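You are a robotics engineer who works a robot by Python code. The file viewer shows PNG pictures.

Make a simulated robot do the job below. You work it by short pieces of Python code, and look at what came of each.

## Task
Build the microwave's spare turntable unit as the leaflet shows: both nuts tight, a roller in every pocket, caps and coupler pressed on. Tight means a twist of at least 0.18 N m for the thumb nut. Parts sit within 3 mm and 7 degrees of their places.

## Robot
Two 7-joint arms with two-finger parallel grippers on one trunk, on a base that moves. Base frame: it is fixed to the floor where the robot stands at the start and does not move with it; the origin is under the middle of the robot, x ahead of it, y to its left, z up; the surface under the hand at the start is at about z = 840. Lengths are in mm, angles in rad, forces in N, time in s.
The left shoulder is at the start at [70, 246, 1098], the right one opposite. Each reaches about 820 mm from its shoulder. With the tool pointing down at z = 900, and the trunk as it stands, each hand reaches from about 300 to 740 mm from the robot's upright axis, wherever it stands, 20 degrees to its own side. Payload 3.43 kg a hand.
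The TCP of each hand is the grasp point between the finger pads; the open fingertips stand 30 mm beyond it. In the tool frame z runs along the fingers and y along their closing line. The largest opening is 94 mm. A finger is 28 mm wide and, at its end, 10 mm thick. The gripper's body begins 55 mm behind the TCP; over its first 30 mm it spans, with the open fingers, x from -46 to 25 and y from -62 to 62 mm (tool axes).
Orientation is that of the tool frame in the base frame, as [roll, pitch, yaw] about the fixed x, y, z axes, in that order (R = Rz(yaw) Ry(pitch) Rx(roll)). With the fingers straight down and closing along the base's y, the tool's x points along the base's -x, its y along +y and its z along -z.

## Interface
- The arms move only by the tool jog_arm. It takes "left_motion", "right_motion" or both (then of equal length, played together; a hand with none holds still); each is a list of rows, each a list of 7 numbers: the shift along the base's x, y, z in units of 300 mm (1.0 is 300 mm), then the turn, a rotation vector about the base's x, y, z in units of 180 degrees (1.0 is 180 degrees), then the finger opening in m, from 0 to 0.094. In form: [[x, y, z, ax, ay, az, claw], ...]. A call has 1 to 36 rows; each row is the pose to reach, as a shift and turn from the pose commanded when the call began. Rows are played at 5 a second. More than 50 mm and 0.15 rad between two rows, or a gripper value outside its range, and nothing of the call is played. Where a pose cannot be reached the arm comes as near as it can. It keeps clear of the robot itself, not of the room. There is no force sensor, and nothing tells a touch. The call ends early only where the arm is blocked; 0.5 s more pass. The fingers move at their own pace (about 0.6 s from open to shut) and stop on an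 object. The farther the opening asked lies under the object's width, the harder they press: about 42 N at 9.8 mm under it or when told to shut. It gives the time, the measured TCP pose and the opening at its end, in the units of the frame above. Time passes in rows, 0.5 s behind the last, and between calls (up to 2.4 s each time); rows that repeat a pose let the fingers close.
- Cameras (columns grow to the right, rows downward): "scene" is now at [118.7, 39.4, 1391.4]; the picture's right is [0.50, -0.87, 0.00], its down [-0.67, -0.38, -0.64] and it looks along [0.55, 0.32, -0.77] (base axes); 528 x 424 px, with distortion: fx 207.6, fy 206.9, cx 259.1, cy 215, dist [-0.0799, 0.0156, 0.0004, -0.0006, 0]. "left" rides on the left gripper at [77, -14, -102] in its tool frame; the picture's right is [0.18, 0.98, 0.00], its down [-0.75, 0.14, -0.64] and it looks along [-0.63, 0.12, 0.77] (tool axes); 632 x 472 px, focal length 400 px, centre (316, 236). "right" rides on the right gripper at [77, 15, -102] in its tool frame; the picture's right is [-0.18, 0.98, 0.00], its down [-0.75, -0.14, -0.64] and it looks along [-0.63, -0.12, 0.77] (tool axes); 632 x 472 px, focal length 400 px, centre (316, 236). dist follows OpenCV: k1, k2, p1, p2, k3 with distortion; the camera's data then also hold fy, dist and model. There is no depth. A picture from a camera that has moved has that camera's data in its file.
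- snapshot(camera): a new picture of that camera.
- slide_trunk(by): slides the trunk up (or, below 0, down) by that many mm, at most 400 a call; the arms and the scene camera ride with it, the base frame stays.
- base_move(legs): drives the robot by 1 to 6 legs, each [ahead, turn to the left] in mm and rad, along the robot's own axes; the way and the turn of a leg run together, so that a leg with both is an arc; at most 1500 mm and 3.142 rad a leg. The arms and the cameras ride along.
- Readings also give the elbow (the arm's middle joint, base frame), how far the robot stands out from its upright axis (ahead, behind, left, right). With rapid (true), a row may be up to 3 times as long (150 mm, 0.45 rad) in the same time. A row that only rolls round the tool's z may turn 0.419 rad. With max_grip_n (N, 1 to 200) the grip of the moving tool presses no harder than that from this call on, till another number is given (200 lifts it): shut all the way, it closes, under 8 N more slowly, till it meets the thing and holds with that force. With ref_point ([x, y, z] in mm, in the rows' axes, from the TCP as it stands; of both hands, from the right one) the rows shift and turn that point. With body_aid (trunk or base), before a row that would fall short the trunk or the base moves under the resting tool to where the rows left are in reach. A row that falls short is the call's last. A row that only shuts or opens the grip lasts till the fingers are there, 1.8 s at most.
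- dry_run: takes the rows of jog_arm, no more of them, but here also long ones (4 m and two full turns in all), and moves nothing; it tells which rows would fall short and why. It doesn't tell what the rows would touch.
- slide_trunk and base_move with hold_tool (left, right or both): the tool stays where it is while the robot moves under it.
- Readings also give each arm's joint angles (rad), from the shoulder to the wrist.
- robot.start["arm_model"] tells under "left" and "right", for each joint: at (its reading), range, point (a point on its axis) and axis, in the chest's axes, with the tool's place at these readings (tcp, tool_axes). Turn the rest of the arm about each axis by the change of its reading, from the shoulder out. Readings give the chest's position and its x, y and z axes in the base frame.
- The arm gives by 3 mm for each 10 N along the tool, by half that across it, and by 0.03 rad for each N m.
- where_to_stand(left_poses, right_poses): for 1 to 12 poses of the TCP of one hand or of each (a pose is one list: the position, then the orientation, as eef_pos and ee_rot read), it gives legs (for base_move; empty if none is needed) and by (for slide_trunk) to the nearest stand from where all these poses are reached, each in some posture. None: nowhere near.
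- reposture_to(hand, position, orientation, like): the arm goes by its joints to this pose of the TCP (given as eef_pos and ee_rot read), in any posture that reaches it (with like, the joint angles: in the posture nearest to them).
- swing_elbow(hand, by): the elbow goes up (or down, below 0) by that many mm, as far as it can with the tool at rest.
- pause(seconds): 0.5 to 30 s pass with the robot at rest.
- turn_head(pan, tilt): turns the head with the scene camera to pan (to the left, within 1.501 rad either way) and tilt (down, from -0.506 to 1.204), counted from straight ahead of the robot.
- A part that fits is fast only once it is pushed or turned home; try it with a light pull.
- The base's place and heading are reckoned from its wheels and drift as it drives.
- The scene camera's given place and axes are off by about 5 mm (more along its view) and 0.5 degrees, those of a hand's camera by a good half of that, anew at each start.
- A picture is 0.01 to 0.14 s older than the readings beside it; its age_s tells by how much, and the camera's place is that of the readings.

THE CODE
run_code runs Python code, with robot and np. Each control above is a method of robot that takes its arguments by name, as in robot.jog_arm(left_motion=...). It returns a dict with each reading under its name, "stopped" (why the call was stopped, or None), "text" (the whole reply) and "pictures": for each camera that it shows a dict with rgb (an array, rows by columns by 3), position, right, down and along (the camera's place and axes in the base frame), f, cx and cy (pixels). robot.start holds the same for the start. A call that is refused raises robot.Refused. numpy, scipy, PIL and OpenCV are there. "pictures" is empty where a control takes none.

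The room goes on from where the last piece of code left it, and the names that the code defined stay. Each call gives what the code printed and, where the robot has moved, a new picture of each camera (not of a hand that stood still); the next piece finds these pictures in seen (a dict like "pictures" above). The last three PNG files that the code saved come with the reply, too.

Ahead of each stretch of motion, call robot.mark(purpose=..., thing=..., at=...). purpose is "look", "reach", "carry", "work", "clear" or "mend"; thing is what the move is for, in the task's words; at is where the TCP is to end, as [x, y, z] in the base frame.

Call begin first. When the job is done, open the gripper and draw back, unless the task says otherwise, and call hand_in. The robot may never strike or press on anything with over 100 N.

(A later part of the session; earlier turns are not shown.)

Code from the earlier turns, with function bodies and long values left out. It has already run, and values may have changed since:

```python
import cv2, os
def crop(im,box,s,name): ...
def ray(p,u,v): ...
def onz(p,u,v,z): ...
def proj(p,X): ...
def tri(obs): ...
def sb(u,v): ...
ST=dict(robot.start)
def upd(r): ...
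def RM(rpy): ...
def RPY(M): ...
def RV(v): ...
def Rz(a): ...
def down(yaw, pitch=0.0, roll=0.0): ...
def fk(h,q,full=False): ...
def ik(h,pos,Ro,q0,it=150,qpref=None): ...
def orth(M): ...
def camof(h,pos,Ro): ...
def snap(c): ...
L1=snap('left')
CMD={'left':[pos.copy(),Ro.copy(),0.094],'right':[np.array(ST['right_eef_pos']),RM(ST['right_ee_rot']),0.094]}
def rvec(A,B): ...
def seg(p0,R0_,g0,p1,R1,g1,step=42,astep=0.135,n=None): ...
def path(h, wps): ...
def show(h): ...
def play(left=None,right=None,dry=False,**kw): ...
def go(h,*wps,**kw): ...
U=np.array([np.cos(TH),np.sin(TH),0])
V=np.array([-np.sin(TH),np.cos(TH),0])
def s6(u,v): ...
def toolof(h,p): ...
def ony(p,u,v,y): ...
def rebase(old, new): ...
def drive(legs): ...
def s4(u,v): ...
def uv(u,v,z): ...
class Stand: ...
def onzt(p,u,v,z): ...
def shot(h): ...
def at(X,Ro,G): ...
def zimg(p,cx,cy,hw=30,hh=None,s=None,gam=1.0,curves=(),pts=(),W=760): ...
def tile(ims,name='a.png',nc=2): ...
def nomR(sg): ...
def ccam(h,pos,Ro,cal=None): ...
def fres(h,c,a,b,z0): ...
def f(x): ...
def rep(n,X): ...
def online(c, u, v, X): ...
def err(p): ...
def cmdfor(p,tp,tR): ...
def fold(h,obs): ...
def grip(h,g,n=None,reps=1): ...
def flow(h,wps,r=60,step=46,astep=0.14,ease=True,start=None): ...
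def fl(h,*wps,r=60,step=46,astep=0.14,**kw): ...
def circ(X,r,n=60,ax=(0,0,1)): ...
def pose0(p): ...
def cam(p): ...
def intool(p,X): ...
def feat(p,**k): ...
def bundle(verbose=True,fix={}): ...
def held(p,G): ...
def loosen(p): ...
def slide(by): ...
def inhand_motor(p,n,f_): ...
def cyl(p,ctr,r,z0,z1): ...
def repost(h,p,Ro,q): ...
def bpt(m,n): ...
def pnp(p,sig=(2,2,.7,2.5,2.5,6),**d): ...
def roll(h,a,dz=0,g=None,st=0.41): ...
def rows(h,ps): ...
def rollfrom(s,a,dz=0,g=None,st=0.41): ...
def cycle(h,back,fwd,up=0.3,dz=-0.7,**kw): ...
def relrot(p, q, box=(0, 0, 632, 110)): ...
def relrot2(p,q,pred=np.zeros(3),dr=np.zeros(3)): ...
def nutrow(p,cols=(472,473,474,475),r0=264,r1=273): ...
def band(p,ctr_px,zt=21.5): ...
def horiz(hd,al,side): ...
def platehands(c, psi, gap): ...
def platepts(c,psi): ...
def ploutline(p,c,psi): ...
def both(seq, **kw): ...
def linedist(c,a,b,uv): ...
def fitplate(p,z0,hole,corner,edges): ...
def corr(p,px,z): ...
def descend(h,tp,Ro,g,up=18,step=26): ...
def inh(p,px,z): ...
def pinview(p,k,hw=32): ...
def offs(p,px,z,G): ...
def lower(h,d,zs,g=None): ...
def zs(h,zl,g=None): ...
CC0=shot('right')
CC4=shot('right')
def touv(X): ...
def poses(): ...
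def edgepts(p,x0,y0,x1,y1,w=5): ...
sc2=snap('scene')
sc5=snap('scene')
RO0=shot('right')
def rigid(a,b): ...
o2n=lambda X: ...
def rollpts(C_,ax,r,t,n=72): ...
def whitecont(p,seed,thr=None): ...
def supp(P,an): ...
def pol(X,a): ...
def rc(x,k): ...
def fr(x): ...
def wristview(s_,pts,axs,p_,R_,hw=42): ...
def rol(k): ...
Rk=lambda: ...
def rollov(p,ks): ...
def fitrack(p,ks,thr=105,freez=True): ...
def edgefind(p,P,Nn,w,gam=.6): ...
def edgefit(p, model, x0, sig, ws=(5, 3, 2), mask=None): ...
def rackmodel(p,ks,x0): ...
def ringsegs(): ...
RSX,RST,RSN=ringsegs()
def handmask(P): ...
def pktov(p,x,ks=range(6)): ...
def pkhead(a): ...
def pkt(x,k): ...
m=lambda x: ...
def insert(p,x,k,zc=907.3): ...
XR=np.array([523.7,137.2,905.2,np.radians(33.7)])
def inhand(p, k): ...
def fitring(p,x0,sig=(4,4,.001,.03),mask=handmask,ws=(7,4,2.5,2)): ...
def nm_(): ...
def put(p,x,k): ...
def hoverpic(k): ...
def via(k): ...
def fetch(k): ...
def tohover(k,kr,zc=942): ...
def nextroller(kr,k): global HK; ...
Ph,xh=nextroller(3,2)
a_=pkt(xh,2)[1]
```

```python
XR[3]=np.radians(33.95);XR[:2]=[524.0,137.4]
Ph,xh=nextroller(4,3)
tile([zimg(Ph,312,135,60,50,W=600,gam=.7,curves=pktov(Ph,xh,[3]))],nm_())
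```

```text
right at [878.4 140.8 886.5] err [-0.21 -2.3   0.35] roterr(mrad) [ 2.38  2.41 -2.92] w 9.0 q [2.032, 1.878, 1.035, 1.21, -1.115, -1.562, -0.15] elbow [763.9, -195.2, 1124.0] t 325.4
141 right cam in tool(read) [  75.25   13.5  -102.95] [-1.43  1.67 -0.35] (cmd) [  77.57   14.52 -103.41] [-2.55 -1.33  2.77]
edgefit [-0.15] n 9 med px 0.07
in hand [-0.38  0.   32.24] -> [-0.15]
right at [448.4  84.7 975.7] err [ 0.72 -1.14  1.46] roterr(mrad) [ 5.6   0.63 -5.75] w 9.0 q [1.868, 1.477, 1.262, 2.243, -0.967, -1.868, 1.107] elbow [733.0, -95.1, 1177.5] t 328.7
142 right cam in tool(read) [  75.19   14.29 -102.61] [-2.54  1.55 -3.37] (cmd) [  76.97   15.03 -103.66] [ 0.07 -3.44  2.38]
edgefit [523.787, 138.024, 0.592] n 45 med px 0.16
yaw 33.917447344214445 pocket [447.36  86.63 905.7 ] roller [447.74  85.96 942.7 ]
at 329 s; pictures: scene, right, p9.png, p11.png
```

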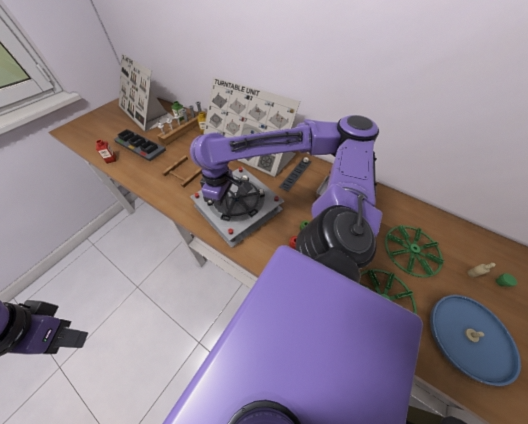

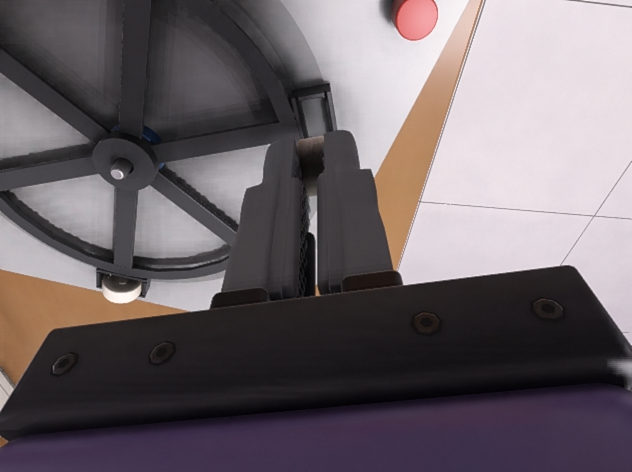

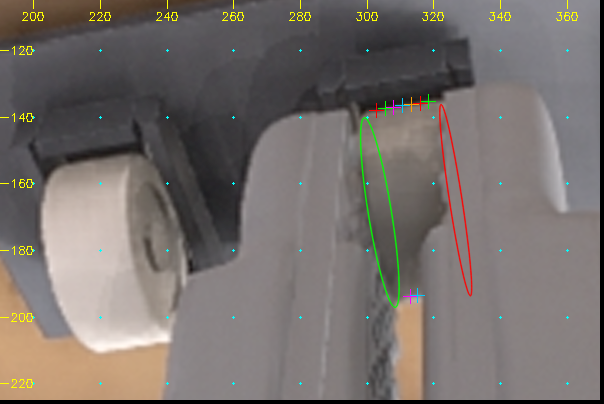

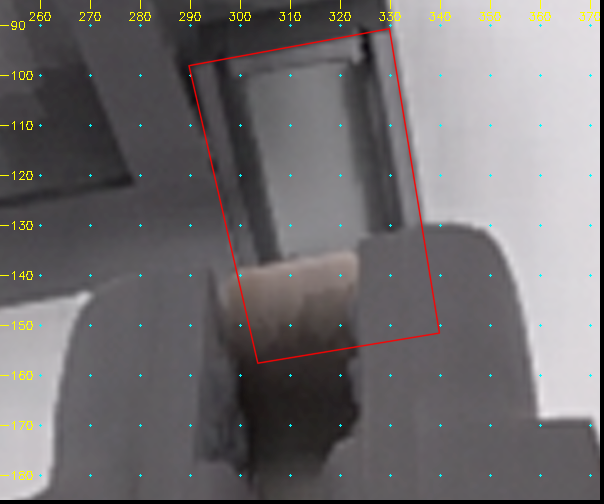

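```python
a_=pkt(xh,3)[1];xh[:2]+=.3*np.array([np.cos(a_),np.sin(a_)])
put(Ph,xh,3)
_=play(right=fetch(5),dry=True)
```

```text
offset [-0.63  0.5   0.  ] down 35.39609896134448
right at [447.7  85.  939.5] err [ 0.64 -1.34  0.65] roterr(mrad) [ 5.04  1.46 -5.75] w 9.0 q [1.81, 1.464, 1.206, 2.232, -1.094, -1.745, 1.054] elbow [730.5, -90.8, 1169.4] t 330.3
right at [447.8  85.2 939.2] err [ 0.74 -1.14  0.35] roterr(mrad) [ 5.04  1.46 -5.75] w 22.0 q [1.81, 1.464, 1.206, 2.231, -1.096, -1.745, 1.052] elbow [730.5, -90.8, 1169.4] t 330.8
143 right cam in tool(read) [  75.97   13.22 -102.3 ] [-1.28  1.61 -3.22] (cmd) [  77.77   13.85 -102.25] [ 0.33 -3.38  2.52]
edgefit [524.17, 137.245, 0.588] n 38 med px 0.19
18 rows; every row is in reach
at 331 s; pictures: scene, right, p12.png
```

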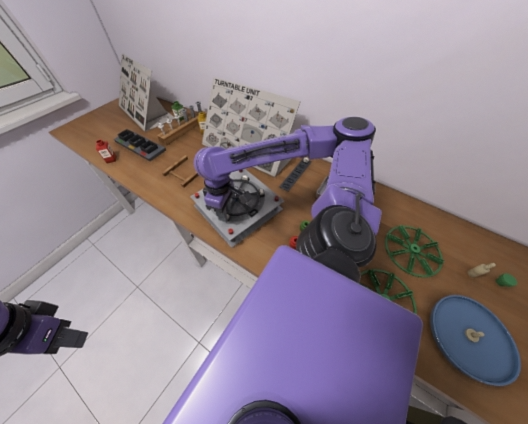

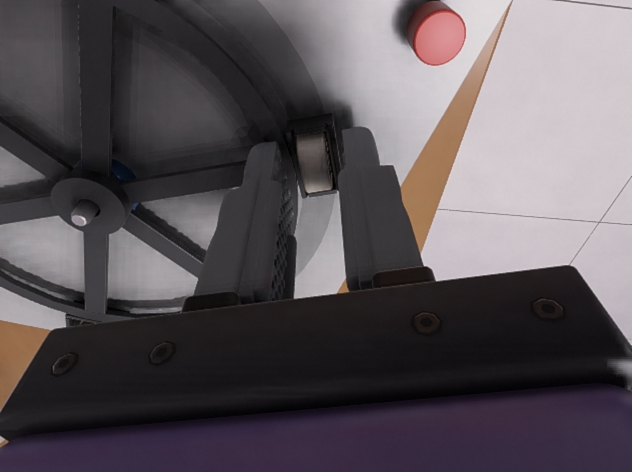

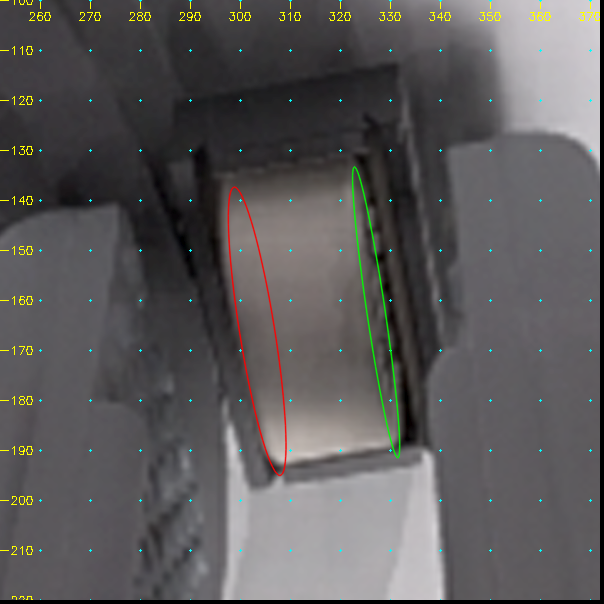

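```python
XR[3]=np.radians(33.8);XR[:2]=[523.9,137.3]
Ph,xh=nextroller(5,4)
tile([zimg(Ph,312,135,60,50,W=600,gam=.7,curves=pktov(Ph,xh,[4]))],nm_())
```

```text
right at [913.8 151.7 886.8] err [ 0.89 -2.35  0.65] roterr(mrad) [ 0.48  1.8  -3.92] w 9.1 q [1.977, 1.747, 0.983, 0.969, -0.979, -1.506, -0.316] elbow [760.9, -162.0, 1140.1] t 335.7
144 right cam in tool(read) [  73.45   13.91 -102.49] [ 0.01  1.93 -0.69] (cmd) [  75.87   13.98 -103.45] [-0.97  0.92  3.42]
edgefit [-0.471] n 9 med px 0.06
in hand [-0.19  0.   32.29] -> [-0.47]
right at [531.6  43.5 975.7] err [ 1.13 -1.93  1.41] roterr(mrad) [ 2.79 -2.82  0.68] w 9.1 q [1.871, 1.855, 1.321, 2.384, -0.92, -2.04, -0.079] elbow [768.0, -194.1, 1137.5] t 339.2
145 right cam in tool(read) [  76.66   13.48 -102.21] [ 0.05  1.36 -1.52] (cmd) [  77.36   15.69 -103.81] [ 2.64  4.36 -2.2 ]
edgefit [522.637, 137.755, 0.587] n 54 med px 0.13
yaw 33.617054471511125 pocket [528.45  45.84 905.7 ] roller [530.41  45.02 942.6 ]
at 339 s; pictures: scene, right, p13.png, p15.png
```

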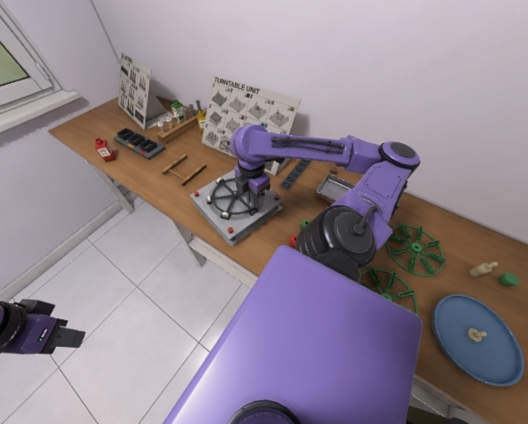

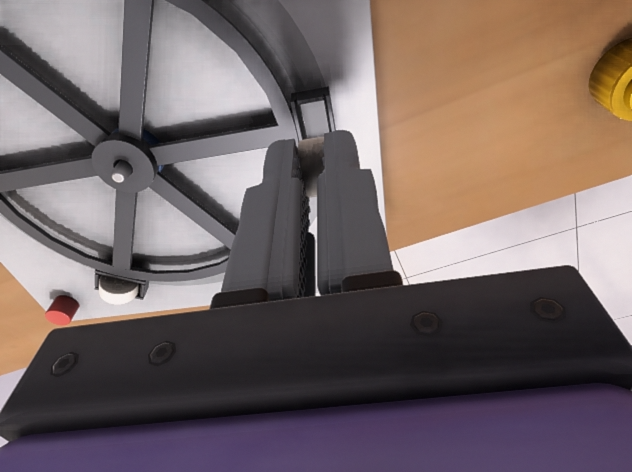

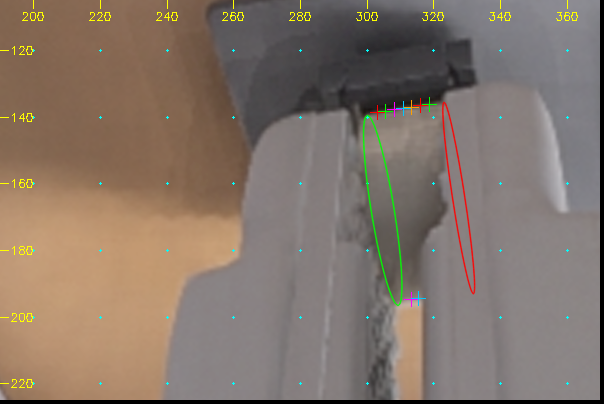

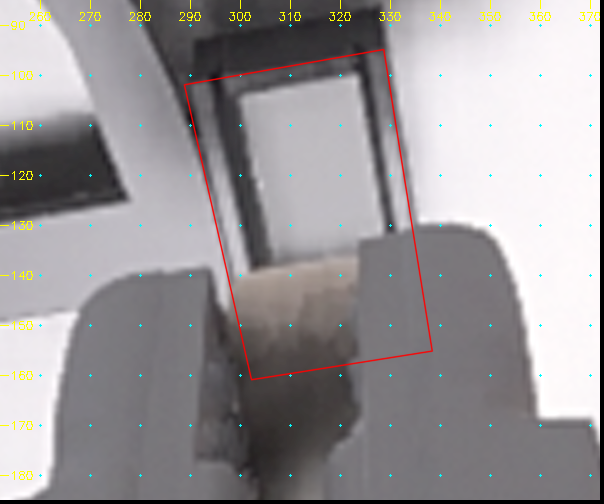

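```python
a_=pkt(xh,4)[1];xh[:2]+=.4*np.array([np.cos(a_),np.sin(a_)])
put(Ph,xh,4)
sc6=snap('scene')
cp_=o2n(uv(923,-255,848));print(cp_,proj(sc6,cp_),ST['chest position'])
tile([zimg(CC4,605,264,27,W=480,gam=.7),zimg(CC0,447,202,22,W=480,gam=.7),zimg(L1,42,96,22,W=480,gam=.7),zimg(sc5,*proj(sc5,cp_),22,W=480,gam=.7),zimg(RO0,68,42,45,W=480,gam=.8),zimg(RO0,118,255,35,W=480,gam=.8)],nm_(),3)
```

```text
offset [-1.94  0.42  0.  ] down 35.30218420137339
right at [527.8  44.9 939.9] err [-0.73 -0.95  0.91] roterr(mrad) [ 2.65 -0.82  2.68] w 9.1 q [1.848, 1.848, 1.216, 2.375, -1.077, -1.902, -0.145] elbow [766.7, -191.2, 1136.8] t 340.9
right at [527.9  45.  939.6] err [-0.63 -0.85  0.61] roterr(mrad) [ 2.65 -0.82  2.68] w 22.1 q [1.848, 1.847, 1.215, 2.375, -1.077, -1.901, -0.147] elbow [766.7, -188.7, 1135.1] t 341.7
146 right cam in tool(read) [  77.14   13.48 -101.16] [-0.68  1.74  1.26] (cmd) [  76.38   14.35 -101.81] [ 1.92  2.73 -1.41]
edgefit [522.839, 137.573, 0.583] n 37 med px 0.12
[957.53  35.15 848.  ] [334.64 171.71] [272.1, -390.1, 1160.2]
at 342 s; pictures: scene, right, p16.png, p17.png
```

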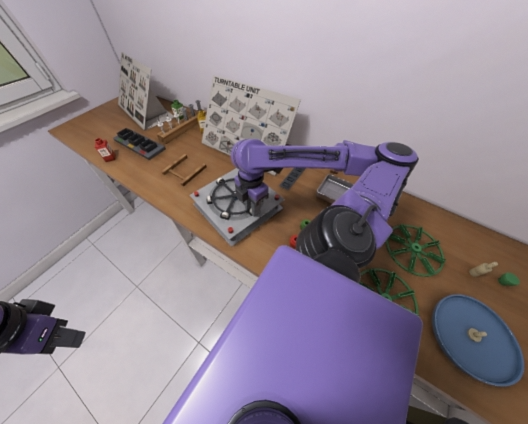

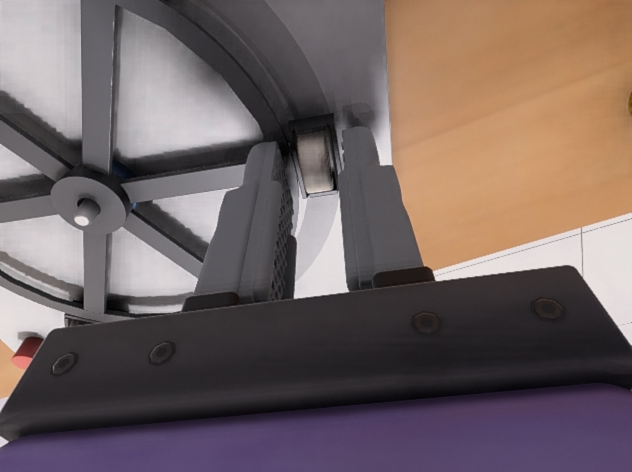

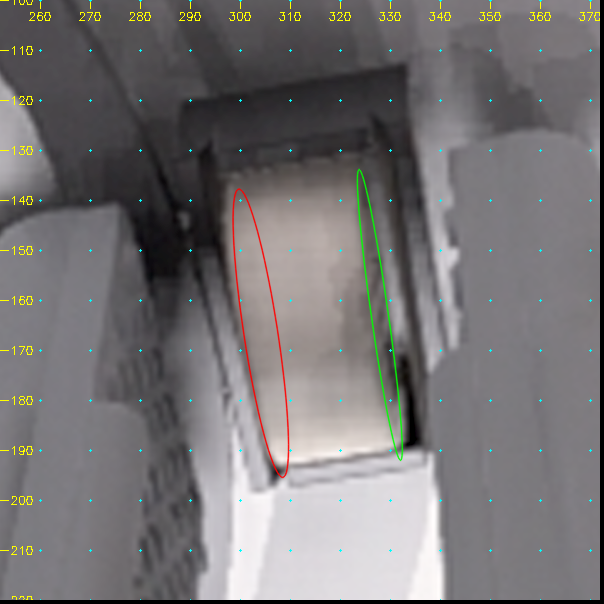

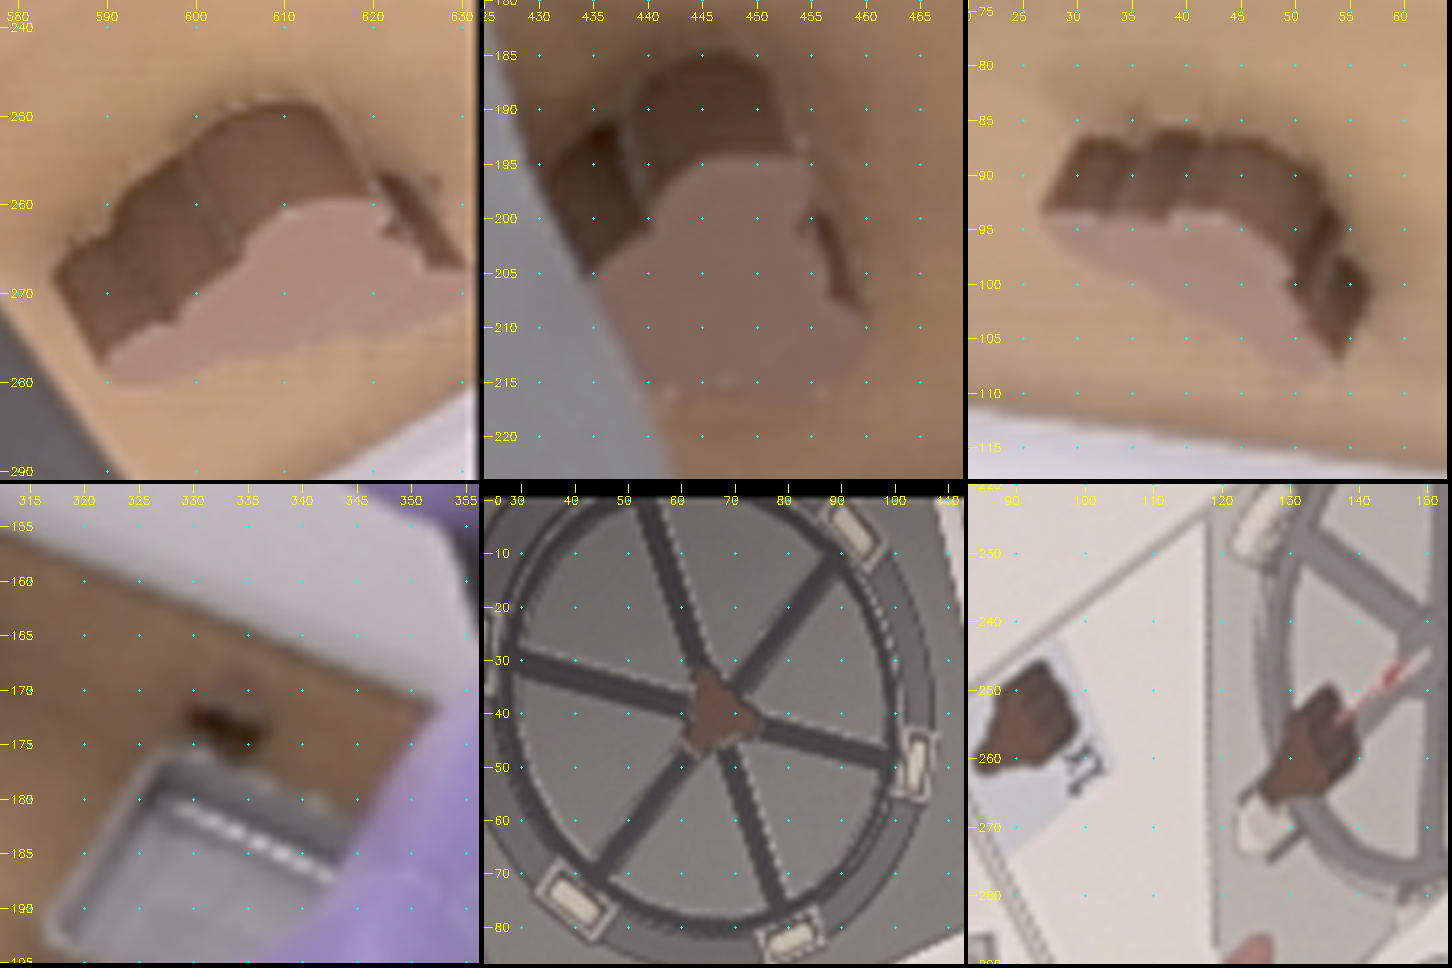

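```python
def ortho(c,rgb,u0,v0,z,hw=45,s=5.5,gam=.7,old=False):
    n=int(2*hw*s);g=(np.arange(n)-n/2)/s;uu,vv=np.meshgrid(-g,-g,indexing='ij')
    X=(u0+uu)[...,None]*U+(v0+vv)[...,None]*V+[0,0,z]
    P=proj(c,X.reshape(-1,3)).reshape(n,n,2).astype(np.float32)
    o=cv2.remap(rgb,P[...,0],P[...,1],cv2.INTER_CUBIC);o=np.ascontiguousarray((255*(o/255.)**gam).astype(np.uint8))
    for a in range(int(np.ceil((u0-hw)/10))*10,int(u0+hw),10):
        y=int(round(n/2-(a-u0)*s));cv2.putText(o,str(a),(2,y+4),0,.38,(255,255,0),1)
        for b in range(int(np.ceil((v0-hw)/10))*10,int(v0+hw),10):
            x=int(round(n/2-(b-v0)*s));cv2.circle(o,(x,y),1,(0,255,255),-1);cv2.putText(o,str(b),(x-14,12),0,.35,(255,255,0),1)
    return o
print('height',online(cam(CC4),589,278,onz(cam(CC4),583.8,267.5,840)),online(cam(CC0),447,194,onz(cam(CC0),445.5,185,840)))
tile([ortho(cam(CC4),CC4['rgb'],918,-255,853),ortho(cam(CC0),CC0['rgb'],918,-255,853),ortho(L1,L1['rgb'],918,-255,853),ortho(sc5,sc5['rgb'],890,-275,862,hw=90,s=2.75),ortho(sc2,sc2['rgb'],890,-275,862,hw=90,s=2.75),ortho(cam(CC4),CC4['rgb'],890,-275,862,hw=90,s=2.75)],nm_(),3)
```

```text
height [958.19  10.26 851.37] [946.23  37.43 850.73]
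at 342 s; pictures: p18.png
```

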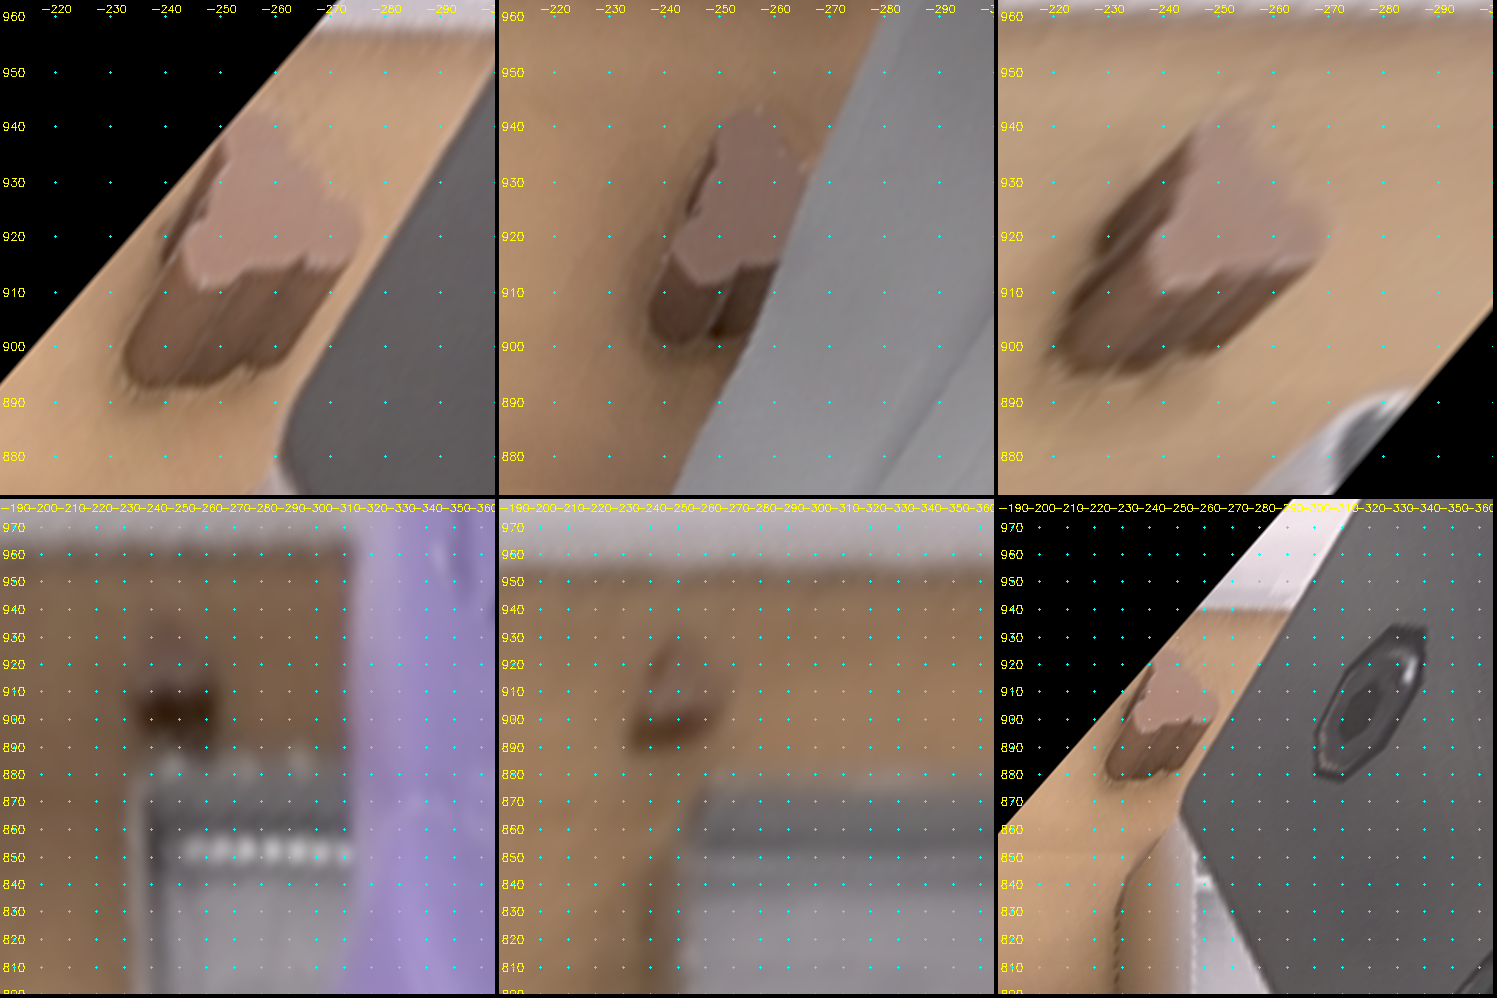

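```python
cpl=o2n(uv(926,-257.5,851.5));print(cpl)
Rc=down(np.radians(-2.5));lob=np.radians(267.5)
tcp_=cpl+3*np.array([np.cos(lob),np.sin(lob),0]);tcp_[2]=872
p0_=CMD['right'][0]
ps=flow('right',[dict(p=p0_+[0,0,44],g=.026,r=24),dict(p=[700,30,990],R=down(np.radians(100)),g=.04,r=80),dict(p=tcp_+[-18,0,100],R=Rc,g=.048,r=45),dict(p=tcp_+[0,0,40])],astep=.145)
_=play(right=list(ps),dry=True)
q=np.array(ST['right_joint angles'])
for p_,R_,g_ in ps: q,e=ik('right',p_,R_,q)
print(q,e,ik('right',tcp_,Rc,q))
```

```text
[961.16  33.72 851.5 ]
26 rows; every row is in reach
[ 1.59  2.01  1.38  1.16 -1.   -1.69  1.61] 9.832991349338501e-06 (array([ 1.63,  1.98,  1.24,  1.12, -1.01, -1.56,  1.54]), np.float64(1.2943999568917716e-06))
at 342 s; pictures: scene
```

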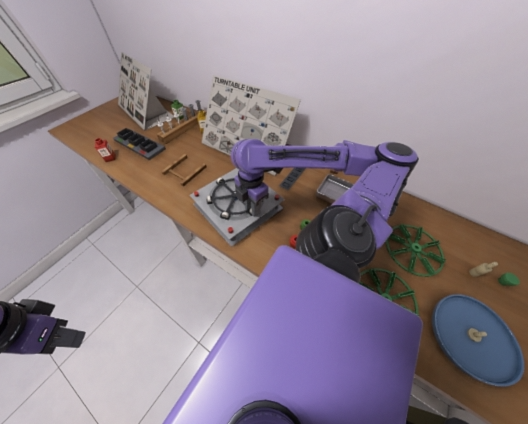

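```python
robot.mark(purpose='reach',thing='coupler',at=tcp_.tolist())
play(right=ps)
U0=shot('right');u=proj(cam(U0),cpl)
tile([zimg(U0,*u,60,W=700,gam=.7,pts=[u])],nm_())
```

```text
right at [960.3  29.4 912.6] err [-0.73 -1.32  0.6 ] roterr(mrad) [-2.54  1.12 -4.96] w 48.1 q [1.55, 2.019, 1.419, 1.171, -0.976, -1.703, 1.623] elbow [771.2, -243.2, 1150.7] t 347.5
147 right cam in tool(read) [  77.7    14.28 -103.06] [-2.    0.41 -3.63] (cmd) [  78.19   13.58 -103.7 ] [0.59 1.41 1.33]
at 347 s; pictures: scene, right, p19.png
```

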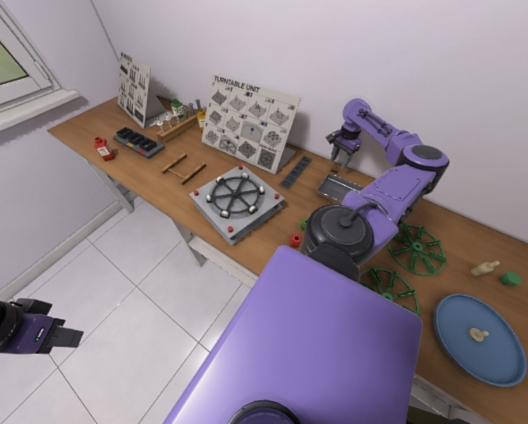

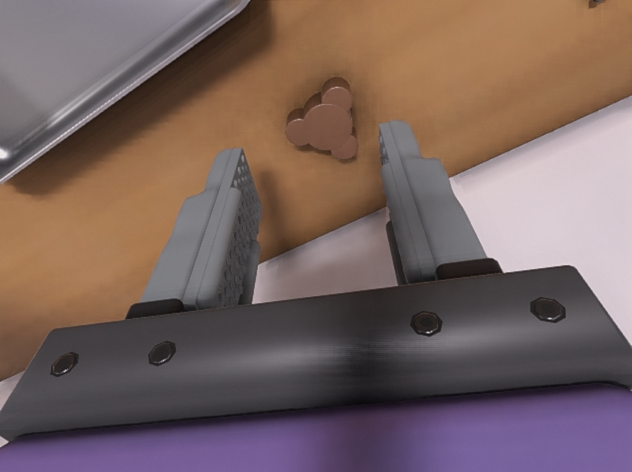

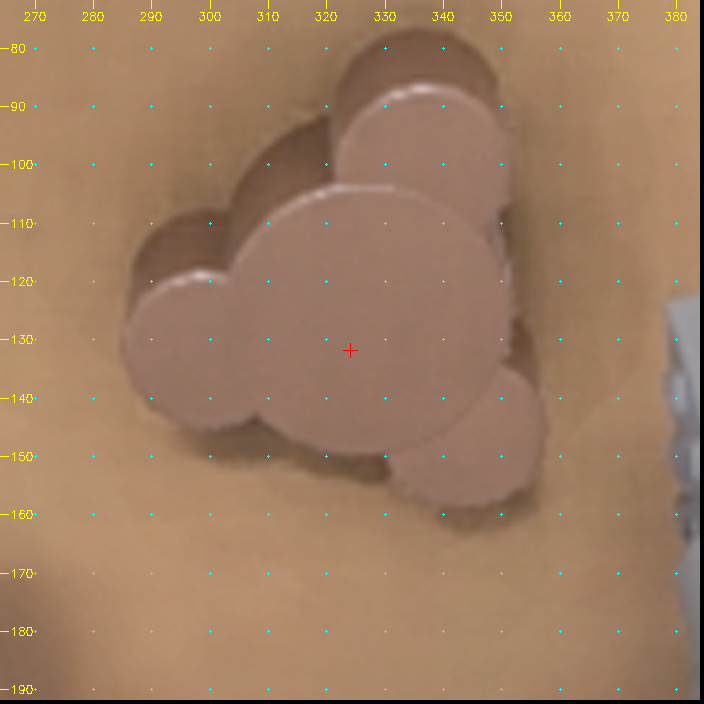

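```python
def cplmodel(z,rows=None):
    L_=[]
    for k in range(3):
        for a in np.linspace(-1.5,1.5,13): L_.append((k,a,1))
        for a in np.linspace(-.3,.3,5): L_.append((k,a,0))
    S_=np.array(L_)
    if rows is not None: S_=S_[rows(S_)]
    def m(x):
        th=x[2]+S_[:,0]*2*np.pi/3;lobe=S_[:,2]>0
        a=np.where(lobe,th+S_[:,1],th+np.pi/3+S_[:,1]);e=np.c_[np.cos(a),np.sin(a),0*a]
        cen=np.r_[x[:2],z]+np.where(lobe[:,None],np.c_[np.cos(th)*x[4],np.sin(th)*x[4],0*th-1],0)
        return cen+e*np.where(lobe,x[5],x[3])[:,None],np.c_[-np.sin(a),np.cos(a),0*a]
    return m
c=cam(U0);c0=onz(c,326.5,126.5,851);l0=onz(c,299.5,131.5,850);print(c0,l0-c0)
xc,Q=edgefit(U0,cplmodel(851),np.r_[c0[:2],np.arctan2(*(l0-c0)[1::-1]),11,12,6.3],[3,3,.2,1,1,1],ws=(4,3,2));print(np.degrees(xc[2]))
Xt=onz(c,336.5,86,850);print('lobe height',online(c,335.5,76.8,Xt))
tile([zimg(U0,322,120,50,W=700,gam=.7,pts=Q,curves=[proj(c,circ(np.r_[xc[:2],851],xc[3]))]+[proj(c,circ([xc[0]+xc[4]*np.cos(xc[2]+k*2.0944),xc[1]+xc[4]*np.sin(xc[2]+k*2.0944),850],xc[5])) for k in range(3)])],nm_())
print('tin',[touv(onz(c,*px,865)).round() for px in[(0,182),(130,90),(245,8)]])
```

```text
[959.22  35.22 851.  ] [  0.06 -12.15  -1.  ]
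edgefit [959.85, 35.082, -1.605, 11.031, 12.159, 6.327] n 49 med px 0.29
-91.96223354788049
lobe height [943.44  42.77 838.79]
tin [array([ 871., -385.,  865.]), array([ 871., -305.,  865.]), array([ 871., -252.,  865.])]
at 347 s; pictures: p20.png
```

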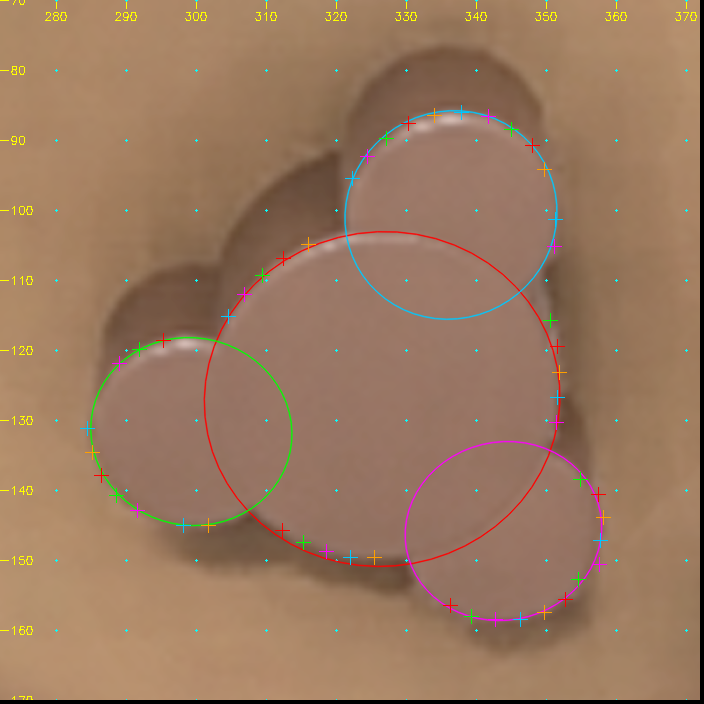

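```python
Rc=down(xc[2]+np.pi/2)
tcp_=np.r_[xc[:2]+3*np.array([np.cos(xc[2]),np.sin(xc[2])])-(pose0(U0)[0]-U0['cp'])[:2],871.3];print(tcp_)
robot.mark(purpose='reach',thing='coupler',at=tcp_.tolist())
play(right=descend('right',tcp_,Rc,.046)+[(tcp_,Rc,0)],max_grip_n=42)
U1=shot('right');c=cam(U1)
x1,Q=edgefit(U1,cplmodel(851),xc,[2,2,.1,.1,.1,.1],ws=(5,3,2),mask=lambda P:(P[:,0]>290)&(P[:,0]<345));print(np.degrees(x1[2]),intool(U1,np.r_[x1[:2],851]))
def cplov(c,x,z): return [proj(c,circ(np.r_[x[:2],z],x[3]))]+[proj(c,circ([x[0]+x[4]*np.cos(x[2]+k*2.0944),x[1]+x[4]*np.sin(x[2]+k*2.0944),z-1],x[5])) for k in range(3)]
tile([zimg(U1,318,168,60,W=700,gam=.7,pts=Q,curves=cplov(c,x1,851))],nm_())
```

```text
[960.14  32.71 871.3 ]
right at [960.3  31.1 871.1] err [ 0.16 -1.61 -0.2 ] roterr(mrad) [-0.56  1.02 -3.34] w 29.7 q [1.576, 1.981, 1.276, 1.133, -0.986, -1.56, 1.541] elbow [772.4, -234.6, 1142.4] t 349.1
148 right cam in tool(read) [  77.92   14.93 -102.73] [-0.53  1.58 -1.72] (cmd) [  77.55   13.64 -102.6 ] [0.05 2.58 1.63]
edgefit [960.153, 34.803, -1.629, 11.006, 12.121, 6.28] n 22 med px 0.29
-93.3510944460105 [-0.04  2.77 20.36]
at 349 s; pictures: scene, right, p21.png
```

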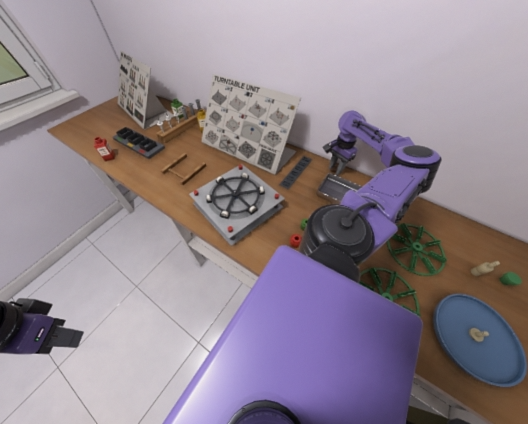

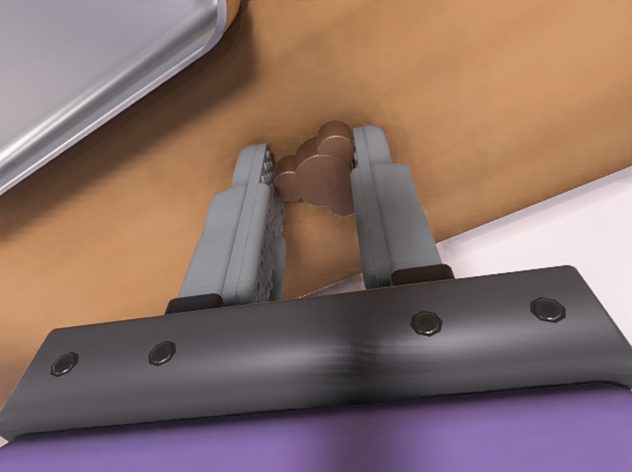

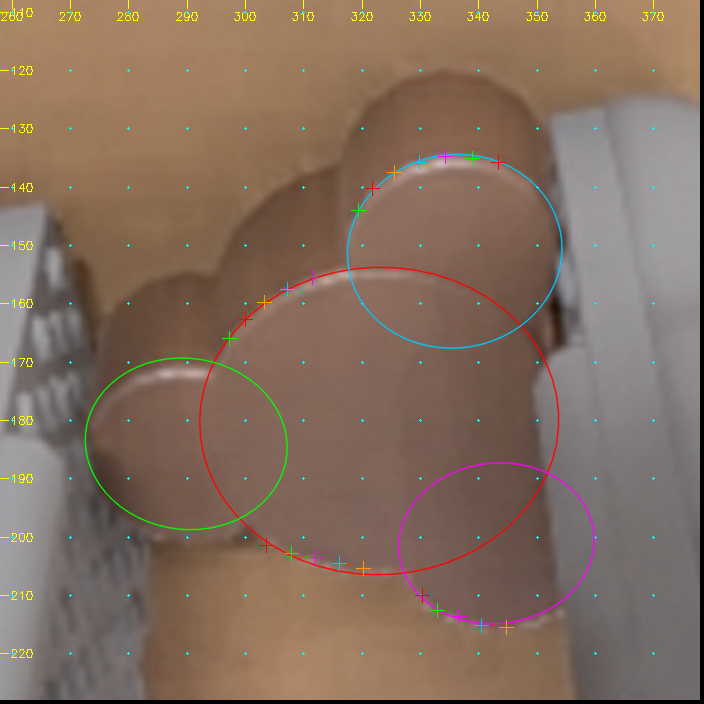

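```python
HCp=np.array([-0.05,2.85,20.4]);yc=np.radians(123.5);Rc2=down(yc);hd_=np.array([np.cos(yc),np.sin(yc),0])
tpc=at(np.array([523.6,136.4,961])+6*hd_,Rc2,HCp);print(tpc)
p0_=CMD['right'][0]
ps=flow('right',[dict(p=p0_+[-2,0,30],r=10),dict(p=p0_+[-22,-2,118],r=60),dict(p=[720,75,997],R=down(np.radians(65)),r=90),dict(p=tpc,R=Rc2)])
robot.mark(purpose='carry',thing='coupler',at=(tpc-6*hd_-[0,0,38]).tolist())
play(right=ps)
U2=shot('right');u=proj(cam(U2),[523.6,136.4,921])
tile([zimg(U2,*u,32,W=600,gam=.8,pts=[u]),zimg(U2,318,168,60,W=600,gam=.7,curves=cplov(cam(U2),np.r_[held(U2,HCp)[:2],yc-np.pi/2,11,12.1,6.3],held(U2,HCp)[2]))],nm_())
```

```text
[522.69 142.93 981.4 ]
right at [524.3 140.4 982.8] err [ 1.61 -2.53  1.4 ] roterr(mrad) [ 2.46  3.53 -3.89] w 29.7 q [1.555, 1.555, 1.639, 2.018, -0.901, -1.972, 0.869] elbow [742.1, -112.1, 1152.4] t 353.4
149 right cam in tool(read) [  73.87   14.94 -101.67] [1.54 1.03 0.29] (cmd) [  77.21   15.12 -102.8 ] [-0.05 -2.97  4.18]
at 353 s; pictures: scene, right, p22.png
```

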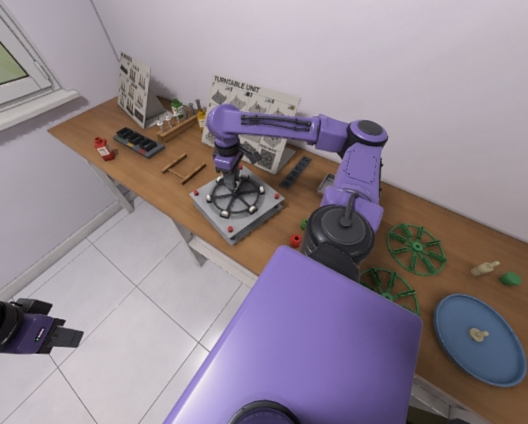

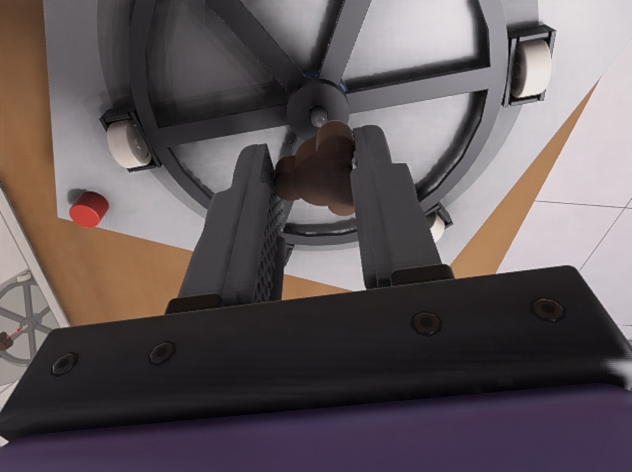

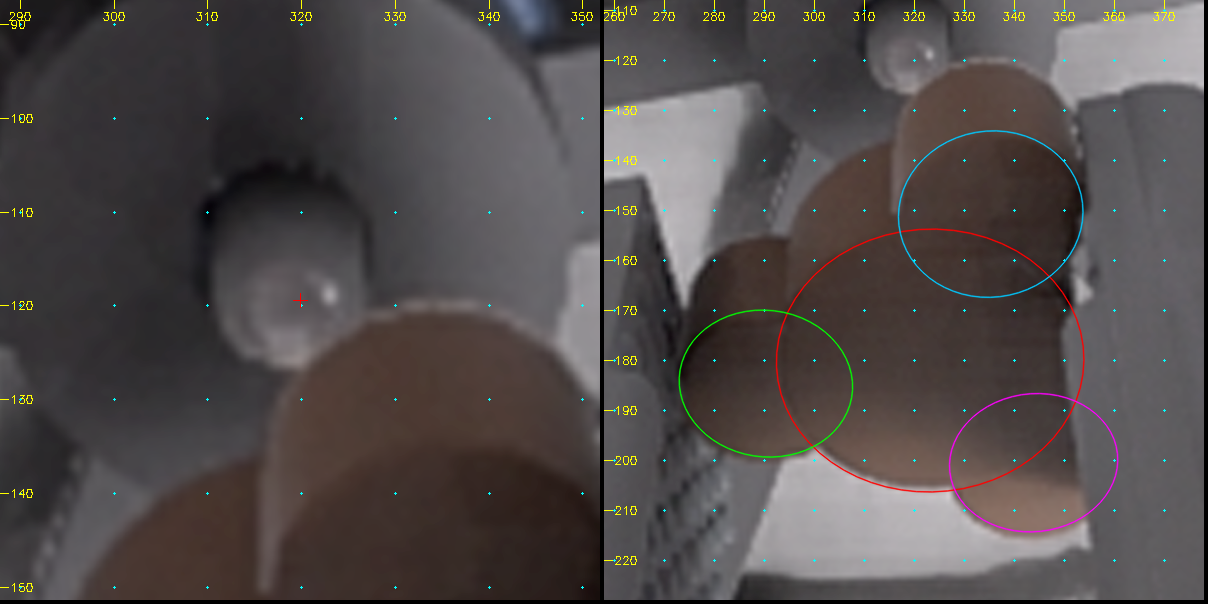

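```python
d=offs(U2,(318.9,121.4),921,HCp)
x2,Q=fitring(U2,XR);print(x2,np.degrees(x2[3]))
robot.mark(purpose='carry',thing='coupler',at=(CMD['right'][0]+[d[0],d[1],-38.5]).tolist())
play(right=lower('right',d,[9,18,25,29.5,32.8]))
U3=shot('right');x3,Q=fitring(U3,XR)
tile([zimg(U3,318,160,65,W=700,gam=.6,curves=cplov(cam(U3),np.r_[held(U3,HCp)[:2],yc-np.pi/2,11,12.1,6.3],held(U3,HCp)[2]))],nm_());print(held(U3,HCp))
```

```text
target [523.63 137.38 921.  ] offset [  3.    -3.65 -40.51]
edgefit [523.733, 138.375, 0.587] n 42 med px 0.23
[523.73 138.37 905.2    0.59] 33.60595922485318
right at [525.  137.8 950. ] err [-0.69 -1.49  1.4 ] roterr(mrad) [ 5.34  2.81 -3.89] w 29.7 q [1.517, 1.571, 1.583, 2.03, -1.004, -1.852, 0.803] elbow [746.1, -117.5, 1154.9] t 354.9
150 right cam in tool(read) [  75.93   12.73 -101.36] [ 0.36  2.01 -2.13] (cmd) [  77.34   14.49 -102.3 ] [ 0.97 -3.99  1.76]
edgefit [523.349, 137.628, 0.585] n 36 med px 0.38
[523.27 137.67 928.62]
at 355 s; pictures: scene, right, p23.png
```

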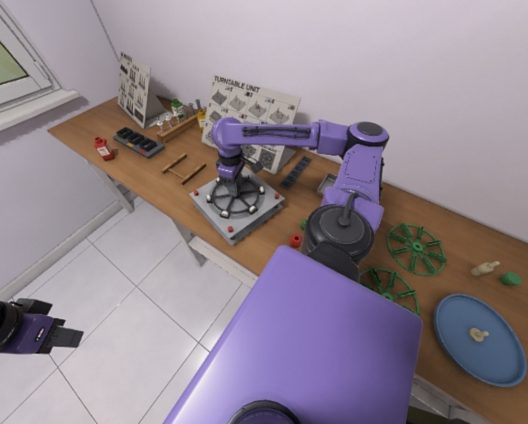

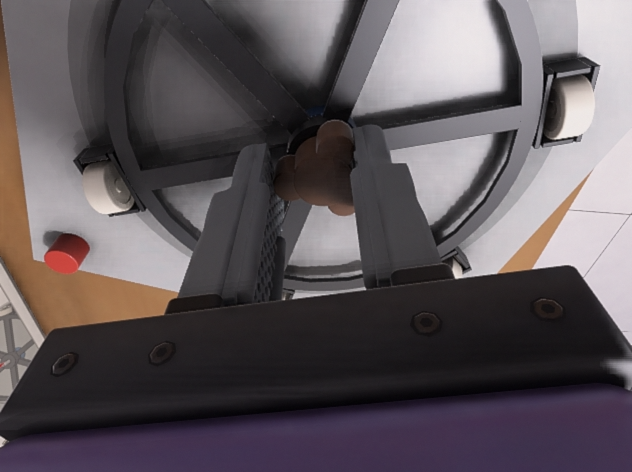

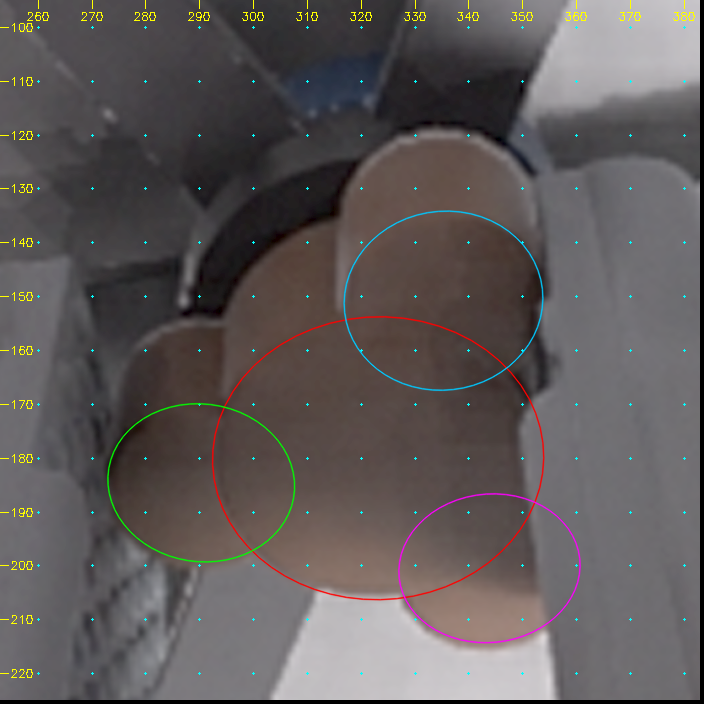

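```python
robot.mark(purpose='work',thing='coupler (press on)',at=[525.7,139.3,942.5])
play(right=zs('right',[943.5,937.5,931.8,931.8]))
U4=shot('right')
def ringz(p):
    c=cam(p);x0=np.r_[XR[:2],905.2,XR[3]];X=x0[:3]+RSX@Rz(x0[3]).T;Nw=RSN@Rz(x0[3]).T;ok=((X-c['position'])*Nw).sum(1)>3
    m=lambda x:(x[:3]+RSX[ok]@Rz(x[3]).T,RST[ok]@Rz(x[3]).T)
    return m
tile([zimg(U3,318,160,65,W=600,gam=.6),zimg(U4,318,160,65,W=600,gam=.6)],nm_())
```

```text
right at [525.7 136.8 945.1] err [ 0.01 -2.49 13.3 ] roterr(mrad) [ 7.55  3.08 -1.9 ] w 29.7 q [1.511, 1.566, 1.569, 2.019, -1.023, -1.827, 0.787] elbow [745.4, -116.0, 1153.4] t 355.8
151 right cam in tool(read) [  77.03   14.38 -102.54] [0.88 1.98 1.25] (cmd) [  79.89   16.06 -115.2 ] [ 2.48 -6.02  3.15]
at 356 s; pictures: scene, right, p24.png
```

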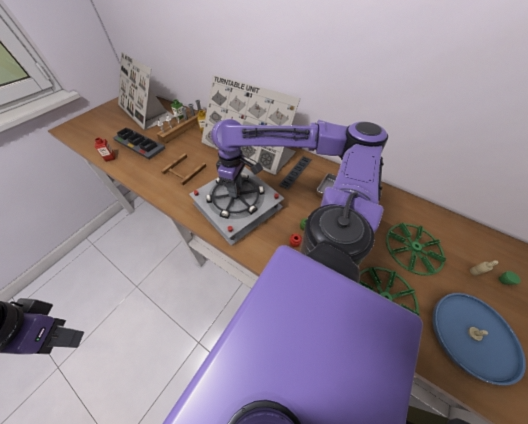

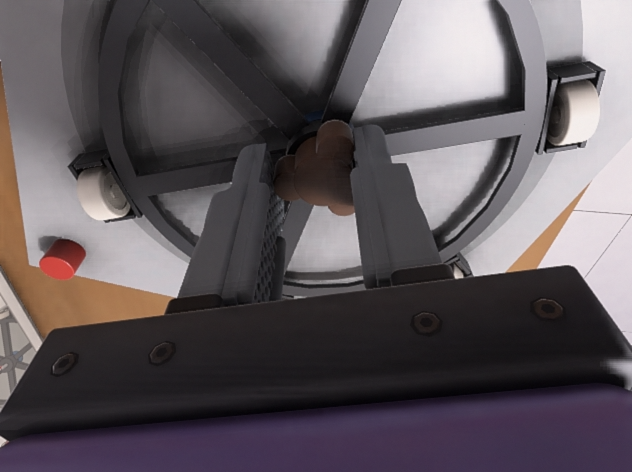

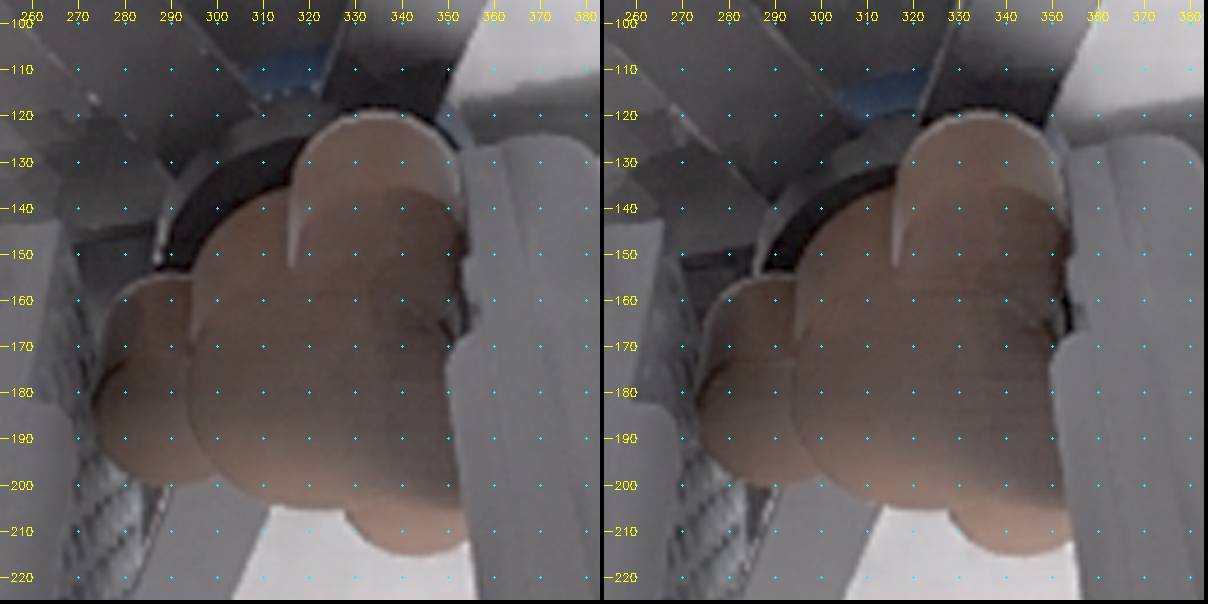

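```python
robot.mark(purpose='work',thing='coupler (light pull to try it)',at=[525.7,139.3,951])
play(right=zs('right',[938,944]))
U5=shot('right')
play(right=zs('right',[944,947,950]),max_grip_n=3)
U6=shot('right')
tile([zimg(U5,318,160,65,W=600,gam=.6),zimg(U6,318,160,65,W=600,gam=.6)],nm_())
```

```text
right at [525.7 136.9 945.1] err [ 0.01 -2.39  1.1 ] roterr(mrad) [ 2.    0.61 -3.89] w 29.7 q [1.518, 1.569, 1.569, 2.028, -1.014, -1.841, 0.799] elbow [740.8, -115.6, 1147.9] t 356.6
152 right cam in tool(read) [  76.83   13.78 -102.36] [ 0.19 -0.   -1.8 ] (cmd) [  78.98   15.45 -103.3 ] [ 0.79 -2.    2.09]
right at [525.8 137.3 951.5] err [ 0.11 -1.99  1.5 ] roterr(mrad) [-0.33  0.49 -3.89] w 30.6 q [1.529, 1.567, 1.574, 2.025, -0.995, -1.862, 0.808] elbow [743.1, -118.5, 1152.2] t 357.9
153 right cam in tool(read) [  76.12   13.66 -101.29] [-0.11  1.1  -1.26] (cmd) [  77.78   14.9  -102.8 ] [-0.7   1.09  2.63]
at 358 s; pictures: scene, right, p25.png
```

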